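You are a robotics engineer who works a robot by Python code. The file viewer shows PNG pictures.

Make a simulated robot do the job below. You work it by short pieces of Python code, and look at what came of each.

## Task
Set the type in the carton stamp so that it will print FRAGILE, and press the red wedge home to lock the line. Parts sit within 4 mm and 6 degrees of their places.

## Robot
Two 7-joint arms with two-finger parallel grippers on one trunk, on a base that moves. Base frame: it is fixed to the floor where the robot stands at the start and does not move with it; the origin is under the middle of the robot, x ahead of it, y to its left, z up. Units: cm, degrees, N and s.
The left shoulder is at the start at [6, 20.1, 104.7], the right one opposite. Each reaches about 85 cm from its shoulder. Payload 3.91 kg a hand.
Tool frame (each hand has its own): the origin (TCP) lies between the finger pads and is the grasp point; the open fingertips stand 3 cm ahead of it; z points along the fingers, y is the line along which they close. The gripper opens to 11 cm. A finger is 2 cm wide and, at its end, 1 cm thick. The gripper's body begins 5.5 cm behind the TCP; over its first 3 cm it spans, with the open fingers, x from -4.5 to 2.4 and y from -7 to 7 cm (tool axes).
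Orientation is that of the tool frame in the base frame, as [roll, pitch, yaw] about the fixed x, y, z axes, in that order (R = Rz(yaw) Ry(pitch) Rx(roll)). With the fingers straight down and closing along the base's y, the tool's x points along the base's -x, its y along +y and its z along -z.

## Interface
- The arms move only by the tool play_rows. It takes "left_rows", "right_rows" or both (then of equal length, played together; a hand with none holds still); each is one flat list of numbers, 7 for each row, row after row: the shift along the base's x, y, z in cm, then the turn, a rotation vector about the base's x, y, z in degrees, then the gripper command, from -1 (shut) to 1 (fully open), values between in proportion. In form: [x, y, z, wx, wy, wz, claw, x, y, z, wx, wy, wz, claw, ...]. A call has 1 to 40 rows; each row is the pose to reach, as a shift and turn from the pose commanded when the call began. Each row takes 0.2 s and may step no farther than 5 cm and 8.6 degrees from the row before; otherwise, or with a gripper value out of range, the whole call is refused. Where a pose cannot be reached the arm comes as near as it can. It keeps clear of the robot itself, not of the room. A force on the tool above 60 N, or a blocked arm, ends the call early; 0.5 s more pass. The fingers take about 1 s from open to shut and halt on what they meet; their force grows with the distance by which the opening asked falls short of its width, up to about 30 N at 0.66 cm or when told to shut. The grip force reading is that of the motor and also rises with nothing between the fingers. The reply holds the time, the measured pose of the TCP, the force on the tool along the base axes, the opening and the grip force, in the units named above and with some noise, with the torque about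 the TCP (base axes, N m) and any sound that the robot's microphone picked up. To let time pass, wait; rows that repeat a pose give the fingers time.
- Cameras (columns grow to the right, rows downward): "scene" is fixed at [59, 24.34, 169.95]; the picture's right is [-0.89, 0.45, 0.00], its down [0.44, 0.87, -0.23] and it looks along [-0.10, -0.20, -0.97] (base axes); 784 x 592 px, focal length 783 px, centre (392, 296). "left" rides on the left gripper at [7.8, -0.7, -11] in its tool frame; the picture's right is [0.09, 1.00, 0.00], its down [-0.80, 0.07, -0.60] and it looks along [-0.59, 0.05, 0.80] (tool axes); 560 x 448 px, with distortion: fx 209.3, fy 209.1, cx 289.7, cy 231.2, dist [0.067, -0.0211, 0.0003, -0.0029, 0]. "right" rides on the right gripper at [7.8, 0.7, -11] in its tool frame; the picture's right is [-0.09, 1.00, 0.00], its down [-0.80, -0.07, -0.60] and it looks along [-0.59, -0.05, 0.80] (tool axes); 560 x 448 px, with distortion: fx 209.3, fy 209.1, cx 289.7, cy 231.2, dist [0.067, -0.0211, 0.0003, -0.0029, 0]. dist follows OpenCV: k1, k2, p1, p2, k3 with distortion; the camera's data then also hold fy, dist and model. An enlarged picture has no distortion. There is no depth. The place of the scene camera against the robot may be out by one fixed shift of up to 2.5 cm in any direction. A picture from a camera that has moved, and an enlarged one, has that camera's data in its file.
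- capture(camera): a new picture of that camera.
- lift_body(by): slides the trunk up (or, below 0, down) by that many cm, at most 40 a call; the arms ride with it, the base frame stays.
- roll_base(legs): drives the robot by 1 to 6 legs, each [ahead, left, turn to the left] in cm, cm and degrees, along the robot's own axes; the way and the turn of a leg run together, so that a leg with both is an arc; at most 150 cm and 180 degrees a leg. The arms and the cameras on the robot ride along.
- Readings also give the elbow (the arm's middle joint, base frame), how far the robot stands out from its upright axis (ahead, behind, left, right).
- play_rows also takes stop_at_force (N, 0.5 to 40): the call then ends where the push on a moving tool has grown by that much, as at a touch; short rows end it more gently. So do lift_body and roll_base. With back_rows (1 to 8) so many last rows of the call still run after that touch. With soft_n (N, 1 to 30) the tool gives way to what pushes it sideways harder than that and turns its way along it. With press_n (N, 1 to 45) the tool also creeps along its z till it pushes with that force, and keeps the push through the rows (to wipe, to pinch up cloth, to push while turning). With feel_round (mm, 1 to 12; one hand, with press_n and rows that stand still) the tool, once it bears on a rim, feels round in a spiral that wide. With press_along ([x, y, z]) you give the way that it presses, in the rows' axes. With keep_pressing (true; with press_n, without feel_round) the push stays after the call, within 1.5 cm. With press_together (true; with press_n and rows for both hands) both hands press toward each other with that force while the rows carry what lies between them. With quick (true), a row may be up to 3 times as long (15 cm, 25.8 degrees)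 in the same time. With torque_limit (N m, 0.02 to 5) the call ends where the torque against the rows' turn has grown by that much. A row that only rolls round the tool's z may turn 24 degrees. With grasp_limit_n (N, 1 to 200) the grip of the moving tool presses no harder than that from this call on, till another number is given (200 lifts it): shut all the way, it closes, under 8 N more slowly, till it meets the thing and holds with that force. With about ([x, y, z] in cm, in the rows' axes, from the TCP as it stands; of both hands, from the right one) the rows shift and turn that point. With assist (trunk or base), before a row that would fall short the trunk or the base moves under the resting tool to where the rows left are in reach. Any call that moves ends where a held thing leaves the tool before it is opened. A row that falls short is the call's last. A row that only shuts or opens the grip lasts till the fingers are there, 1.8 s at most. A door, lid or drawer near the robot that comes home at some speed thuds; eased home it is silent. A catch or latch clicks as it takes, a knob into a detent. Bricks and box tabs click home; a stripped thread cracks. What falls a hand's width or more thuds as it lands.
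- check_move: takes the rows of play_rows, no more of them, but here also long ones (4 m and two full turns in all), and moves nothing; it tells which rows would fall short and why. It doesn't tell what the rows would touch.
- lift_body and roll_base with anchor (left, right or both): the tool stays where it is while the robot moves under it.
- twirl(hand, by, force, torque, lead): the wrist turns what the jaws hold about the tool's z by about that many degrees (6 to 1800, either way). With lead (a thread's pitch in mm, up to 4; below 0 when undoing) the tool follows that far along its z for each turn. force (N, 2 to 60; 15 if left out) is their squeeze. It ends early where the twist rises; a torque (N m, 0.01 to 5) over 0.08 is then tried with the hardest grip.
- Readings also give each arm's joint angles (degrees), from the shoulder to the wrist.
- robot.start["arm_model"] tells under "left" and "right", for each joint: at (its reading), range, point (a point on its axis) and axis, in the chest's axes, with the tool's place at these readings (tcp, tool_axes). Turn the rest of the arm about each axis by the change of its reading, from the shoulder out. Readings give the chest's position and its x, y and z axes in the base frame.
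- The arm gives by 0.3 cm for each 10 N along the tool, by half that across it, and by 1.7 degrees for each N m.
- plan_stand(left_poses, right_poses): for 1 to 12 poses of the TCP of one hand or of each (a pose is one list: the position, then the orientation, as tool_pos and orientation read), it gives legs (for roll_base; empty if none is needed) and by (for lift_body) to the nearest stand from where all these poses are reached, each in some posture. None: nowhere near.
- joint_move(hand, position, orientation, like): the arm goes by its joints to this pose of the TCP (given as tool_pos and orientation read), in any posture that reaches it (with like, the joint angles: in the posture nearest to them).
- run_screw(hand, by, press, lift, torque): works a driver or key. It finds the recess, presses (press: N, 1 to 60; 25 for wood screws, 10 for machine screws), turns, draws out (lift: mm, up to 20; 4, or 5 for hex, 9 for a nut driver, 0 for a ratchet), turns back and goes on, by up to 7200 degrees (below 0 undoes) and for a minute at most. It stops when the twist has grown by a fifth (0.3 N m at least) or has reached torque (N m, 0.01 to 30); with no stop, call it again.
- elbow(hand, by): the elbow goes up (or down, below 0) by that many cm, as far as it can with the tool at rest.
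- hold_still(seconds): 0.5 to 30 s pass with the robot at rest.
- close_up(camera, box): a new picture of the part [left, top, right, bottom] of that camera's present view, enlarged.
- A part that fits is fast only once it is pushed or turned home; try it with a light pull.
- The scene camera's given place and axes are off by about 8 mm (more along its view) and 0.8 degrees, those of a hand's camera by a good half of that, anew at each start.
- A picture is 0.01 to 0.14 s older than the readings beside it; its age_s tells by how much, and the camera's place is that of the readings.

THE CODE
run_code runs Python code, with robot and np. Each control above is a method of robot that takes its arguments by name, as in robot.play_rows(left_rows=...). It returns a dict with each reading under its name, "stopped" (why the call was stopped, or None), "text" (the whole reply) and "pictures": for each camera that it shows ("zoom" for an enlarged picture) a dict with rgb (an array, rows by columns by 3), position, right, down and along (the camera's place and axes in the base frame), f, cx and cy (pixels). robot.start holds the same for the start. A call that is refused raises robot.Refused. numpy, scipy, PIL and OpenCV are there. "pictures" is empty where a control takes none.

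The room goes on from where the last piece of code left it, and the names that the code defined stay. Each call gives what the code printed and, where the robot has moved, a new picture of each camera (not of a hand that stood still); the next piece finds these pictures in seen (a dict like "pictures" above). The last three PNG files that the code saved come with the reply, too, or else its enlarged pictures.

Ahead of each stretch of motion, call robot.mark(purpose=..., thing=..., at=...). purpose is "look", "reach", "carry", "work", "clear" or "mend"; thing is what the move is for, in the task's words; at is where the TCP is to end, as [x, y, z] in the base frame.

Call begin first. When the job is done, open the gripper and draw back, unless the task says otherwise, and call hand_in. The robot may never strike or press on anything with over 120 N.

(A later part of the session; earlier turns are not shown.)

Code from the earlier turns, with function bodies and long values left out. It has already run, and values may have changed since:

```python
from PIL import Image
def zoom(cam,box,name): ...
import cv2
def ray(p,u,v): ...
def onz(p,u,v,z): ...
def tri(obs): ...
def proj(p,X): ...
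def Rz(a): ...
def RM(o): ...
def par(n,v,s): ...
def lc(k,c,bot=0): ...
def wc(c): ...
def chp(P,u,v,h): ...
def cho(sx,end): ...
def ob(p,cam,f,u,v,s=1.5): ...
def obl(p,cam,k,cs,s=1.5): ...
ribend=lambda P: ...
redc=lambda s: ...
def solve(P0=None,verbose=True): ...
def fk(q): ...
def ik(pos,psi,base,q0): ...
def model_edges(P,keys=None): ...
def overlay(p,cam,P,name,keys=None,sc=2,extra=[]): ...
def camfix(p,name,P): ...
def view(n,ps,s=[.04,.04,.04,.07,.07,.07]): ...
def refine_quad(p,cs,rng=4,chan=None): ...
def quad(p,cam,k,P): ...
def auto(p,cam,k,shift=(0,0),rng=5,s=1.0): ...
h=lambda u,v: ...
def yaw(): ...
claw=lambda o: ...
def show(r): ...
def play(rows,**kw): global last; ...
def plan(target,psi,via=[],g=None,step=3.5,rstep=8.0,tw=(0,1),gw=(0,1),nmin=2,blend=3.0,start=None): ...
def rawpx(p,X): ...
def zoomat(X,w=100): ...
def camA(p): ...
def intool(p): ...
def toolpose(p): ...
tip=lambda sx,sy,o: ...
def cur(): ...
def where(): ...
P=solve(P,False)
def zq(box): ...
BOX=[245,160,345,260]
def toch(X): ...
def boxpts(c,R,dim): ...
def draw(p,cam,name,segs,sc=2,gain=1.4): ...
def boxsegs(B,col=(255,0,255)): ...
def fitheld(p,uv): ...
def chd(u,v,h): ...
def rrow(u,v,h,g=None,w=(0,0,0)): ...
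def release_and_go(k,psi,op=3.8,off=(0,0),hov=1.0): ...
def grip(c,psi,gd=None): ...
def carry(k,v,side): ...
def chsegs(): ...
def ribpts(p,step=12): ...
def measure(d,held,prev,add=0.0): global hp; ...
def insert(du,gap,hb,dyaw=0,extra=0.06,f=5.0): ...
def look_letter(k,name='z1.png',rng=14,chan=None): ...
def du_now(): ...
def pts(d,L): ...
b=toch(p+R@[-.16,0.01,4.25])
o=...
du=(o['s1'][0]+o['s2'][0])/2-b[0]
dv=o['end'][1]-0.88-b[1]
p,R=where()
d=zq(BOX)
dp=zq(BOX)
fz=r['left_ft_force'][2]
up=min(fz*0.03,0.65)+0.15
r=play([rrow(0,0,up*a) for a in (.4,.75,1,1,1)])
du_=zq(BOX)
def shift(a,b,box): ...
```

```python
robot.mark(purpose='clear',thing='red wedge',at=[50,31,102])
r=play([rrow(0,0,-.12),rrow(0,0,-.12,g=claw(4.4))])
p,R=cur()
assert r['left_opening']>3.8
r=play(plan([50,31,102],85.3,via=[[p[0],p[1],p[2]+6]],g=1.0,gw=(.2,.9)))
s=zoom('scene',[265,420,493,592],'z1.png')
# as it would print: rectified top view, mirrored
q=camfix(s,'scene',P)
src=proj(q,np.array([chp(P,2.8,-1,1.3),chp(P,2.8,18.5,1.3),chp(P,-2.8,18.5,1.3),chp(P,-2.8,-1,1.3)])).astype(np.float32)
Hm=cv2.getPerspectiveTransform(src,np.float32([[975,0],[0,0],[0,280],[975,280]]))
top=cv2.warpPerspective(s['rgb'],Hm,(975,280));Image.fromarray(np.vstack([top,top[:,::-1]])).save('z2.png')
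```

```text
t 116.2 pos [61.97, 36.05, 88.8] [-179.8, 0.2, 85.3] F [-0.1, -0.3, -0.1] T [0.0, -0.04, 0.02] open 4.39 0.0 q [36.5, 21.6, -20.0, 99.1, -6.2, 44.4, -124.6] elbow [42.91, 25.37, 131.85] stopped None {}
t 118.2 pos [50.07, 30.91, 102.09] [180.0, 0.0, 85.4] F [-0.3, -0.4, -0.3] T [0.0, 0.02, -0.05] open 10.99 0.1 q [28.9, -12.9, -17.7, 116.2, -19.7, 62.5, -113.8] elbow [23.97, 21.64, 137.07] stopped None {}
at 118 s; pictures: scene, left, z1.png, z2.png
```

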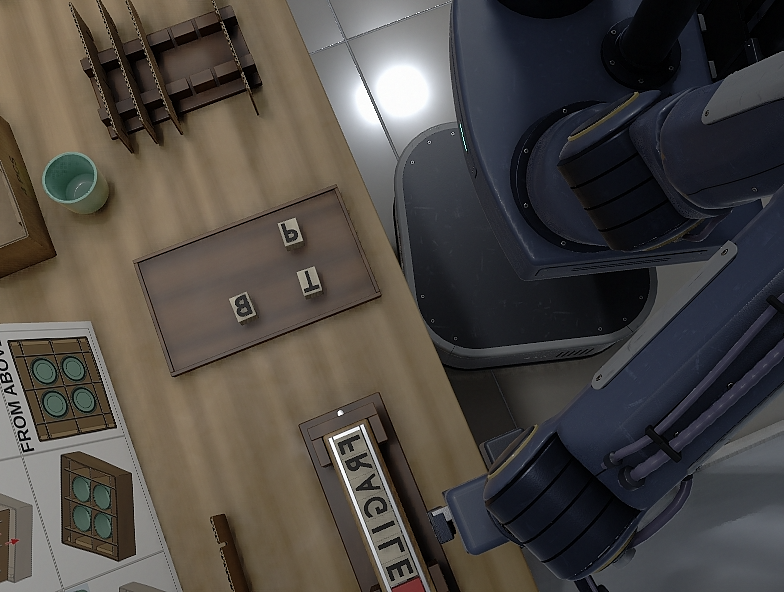

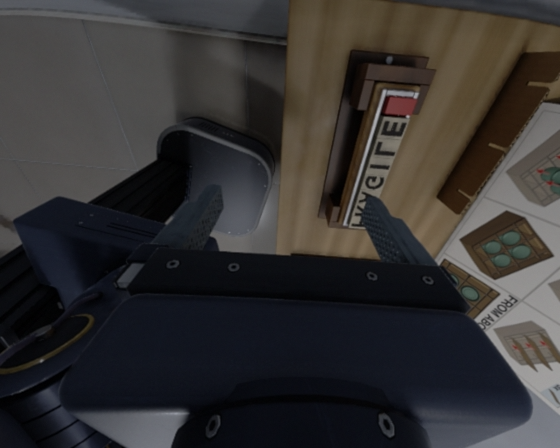

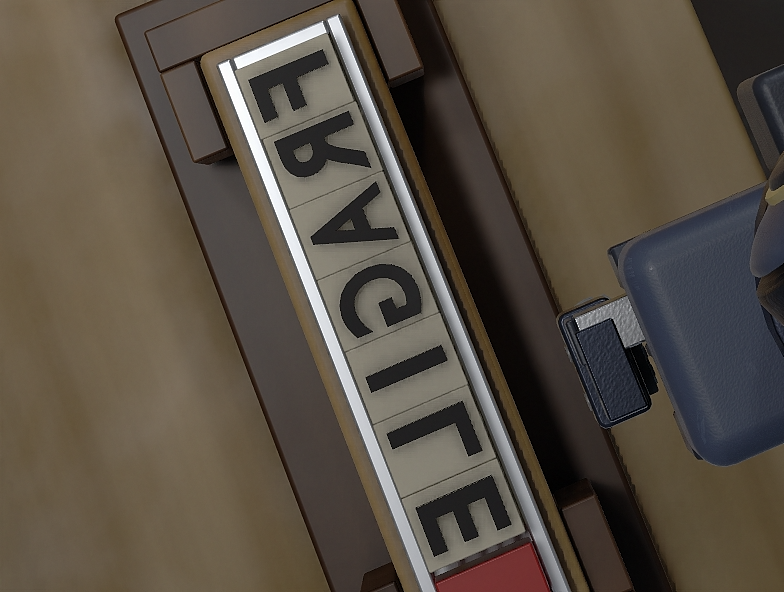

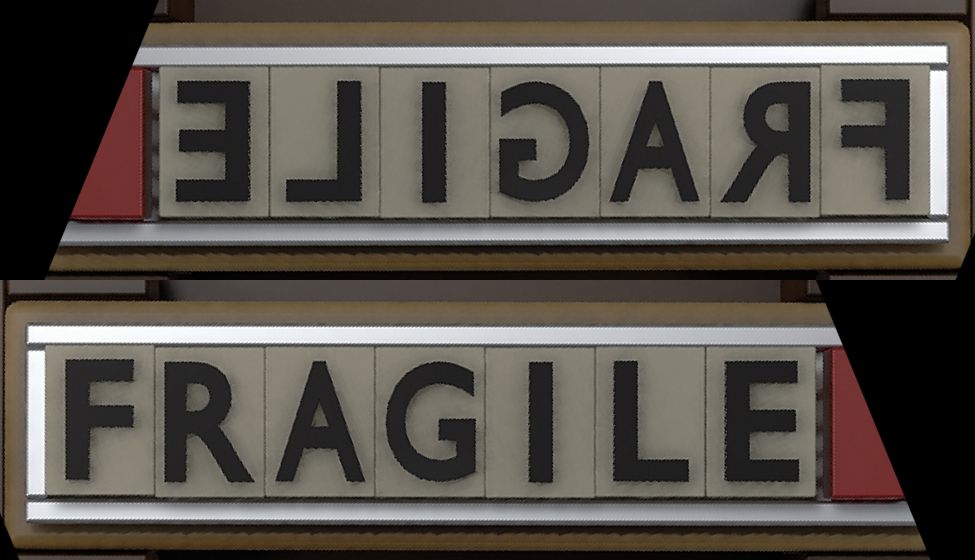

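```python
z=zq([335,60,460,160]);draw(z,'left','z1.png',[],gain=1.3)
z=zq([290,110,450,238]);draw(z,'left','z2.png',[],gain=1.3)
```

```text
at 118 s; pictures: z1.png, z2.png
```

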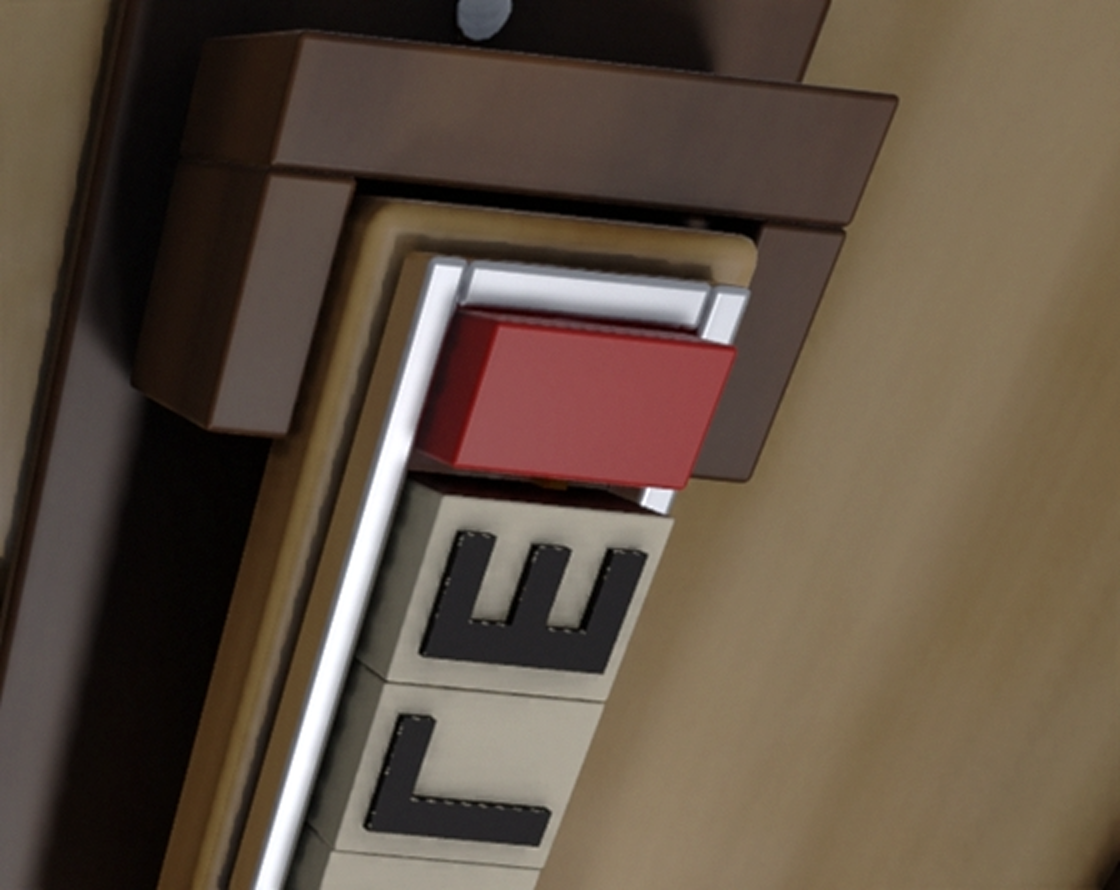

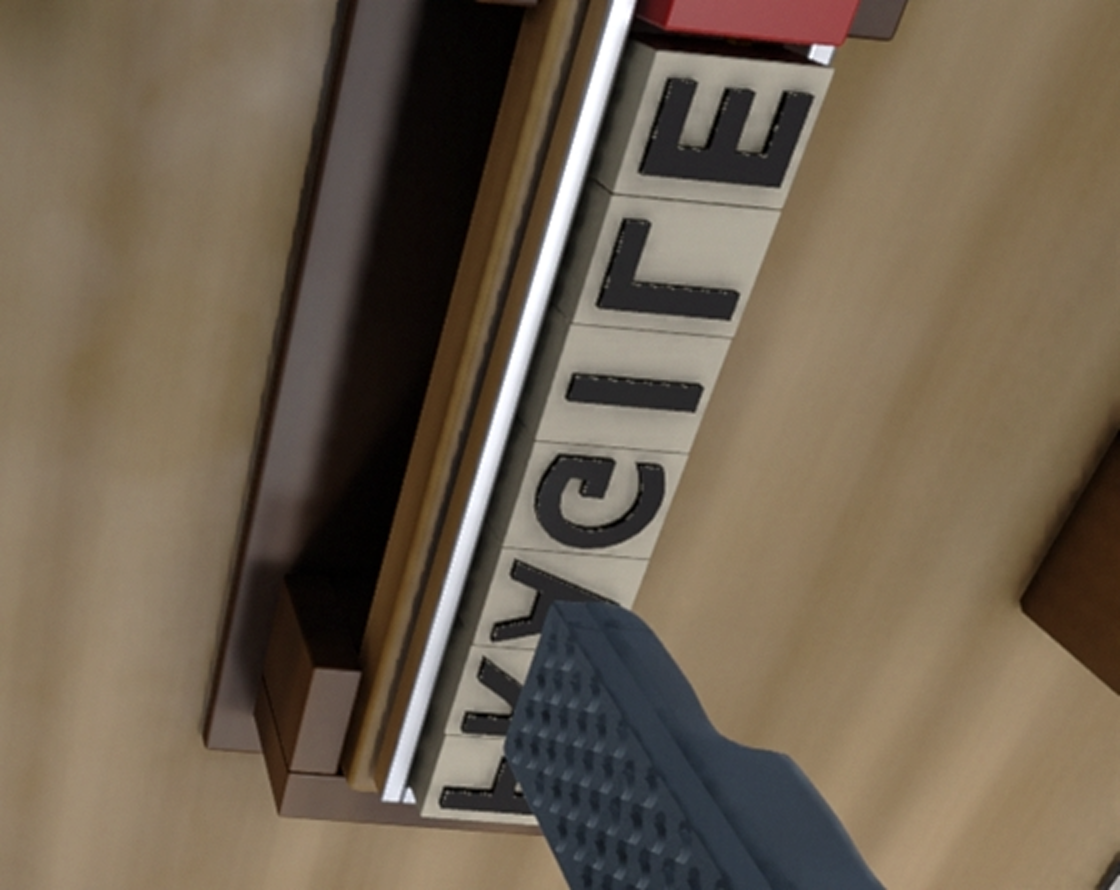

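Request:
hand_in()

```text
Handed in.
```

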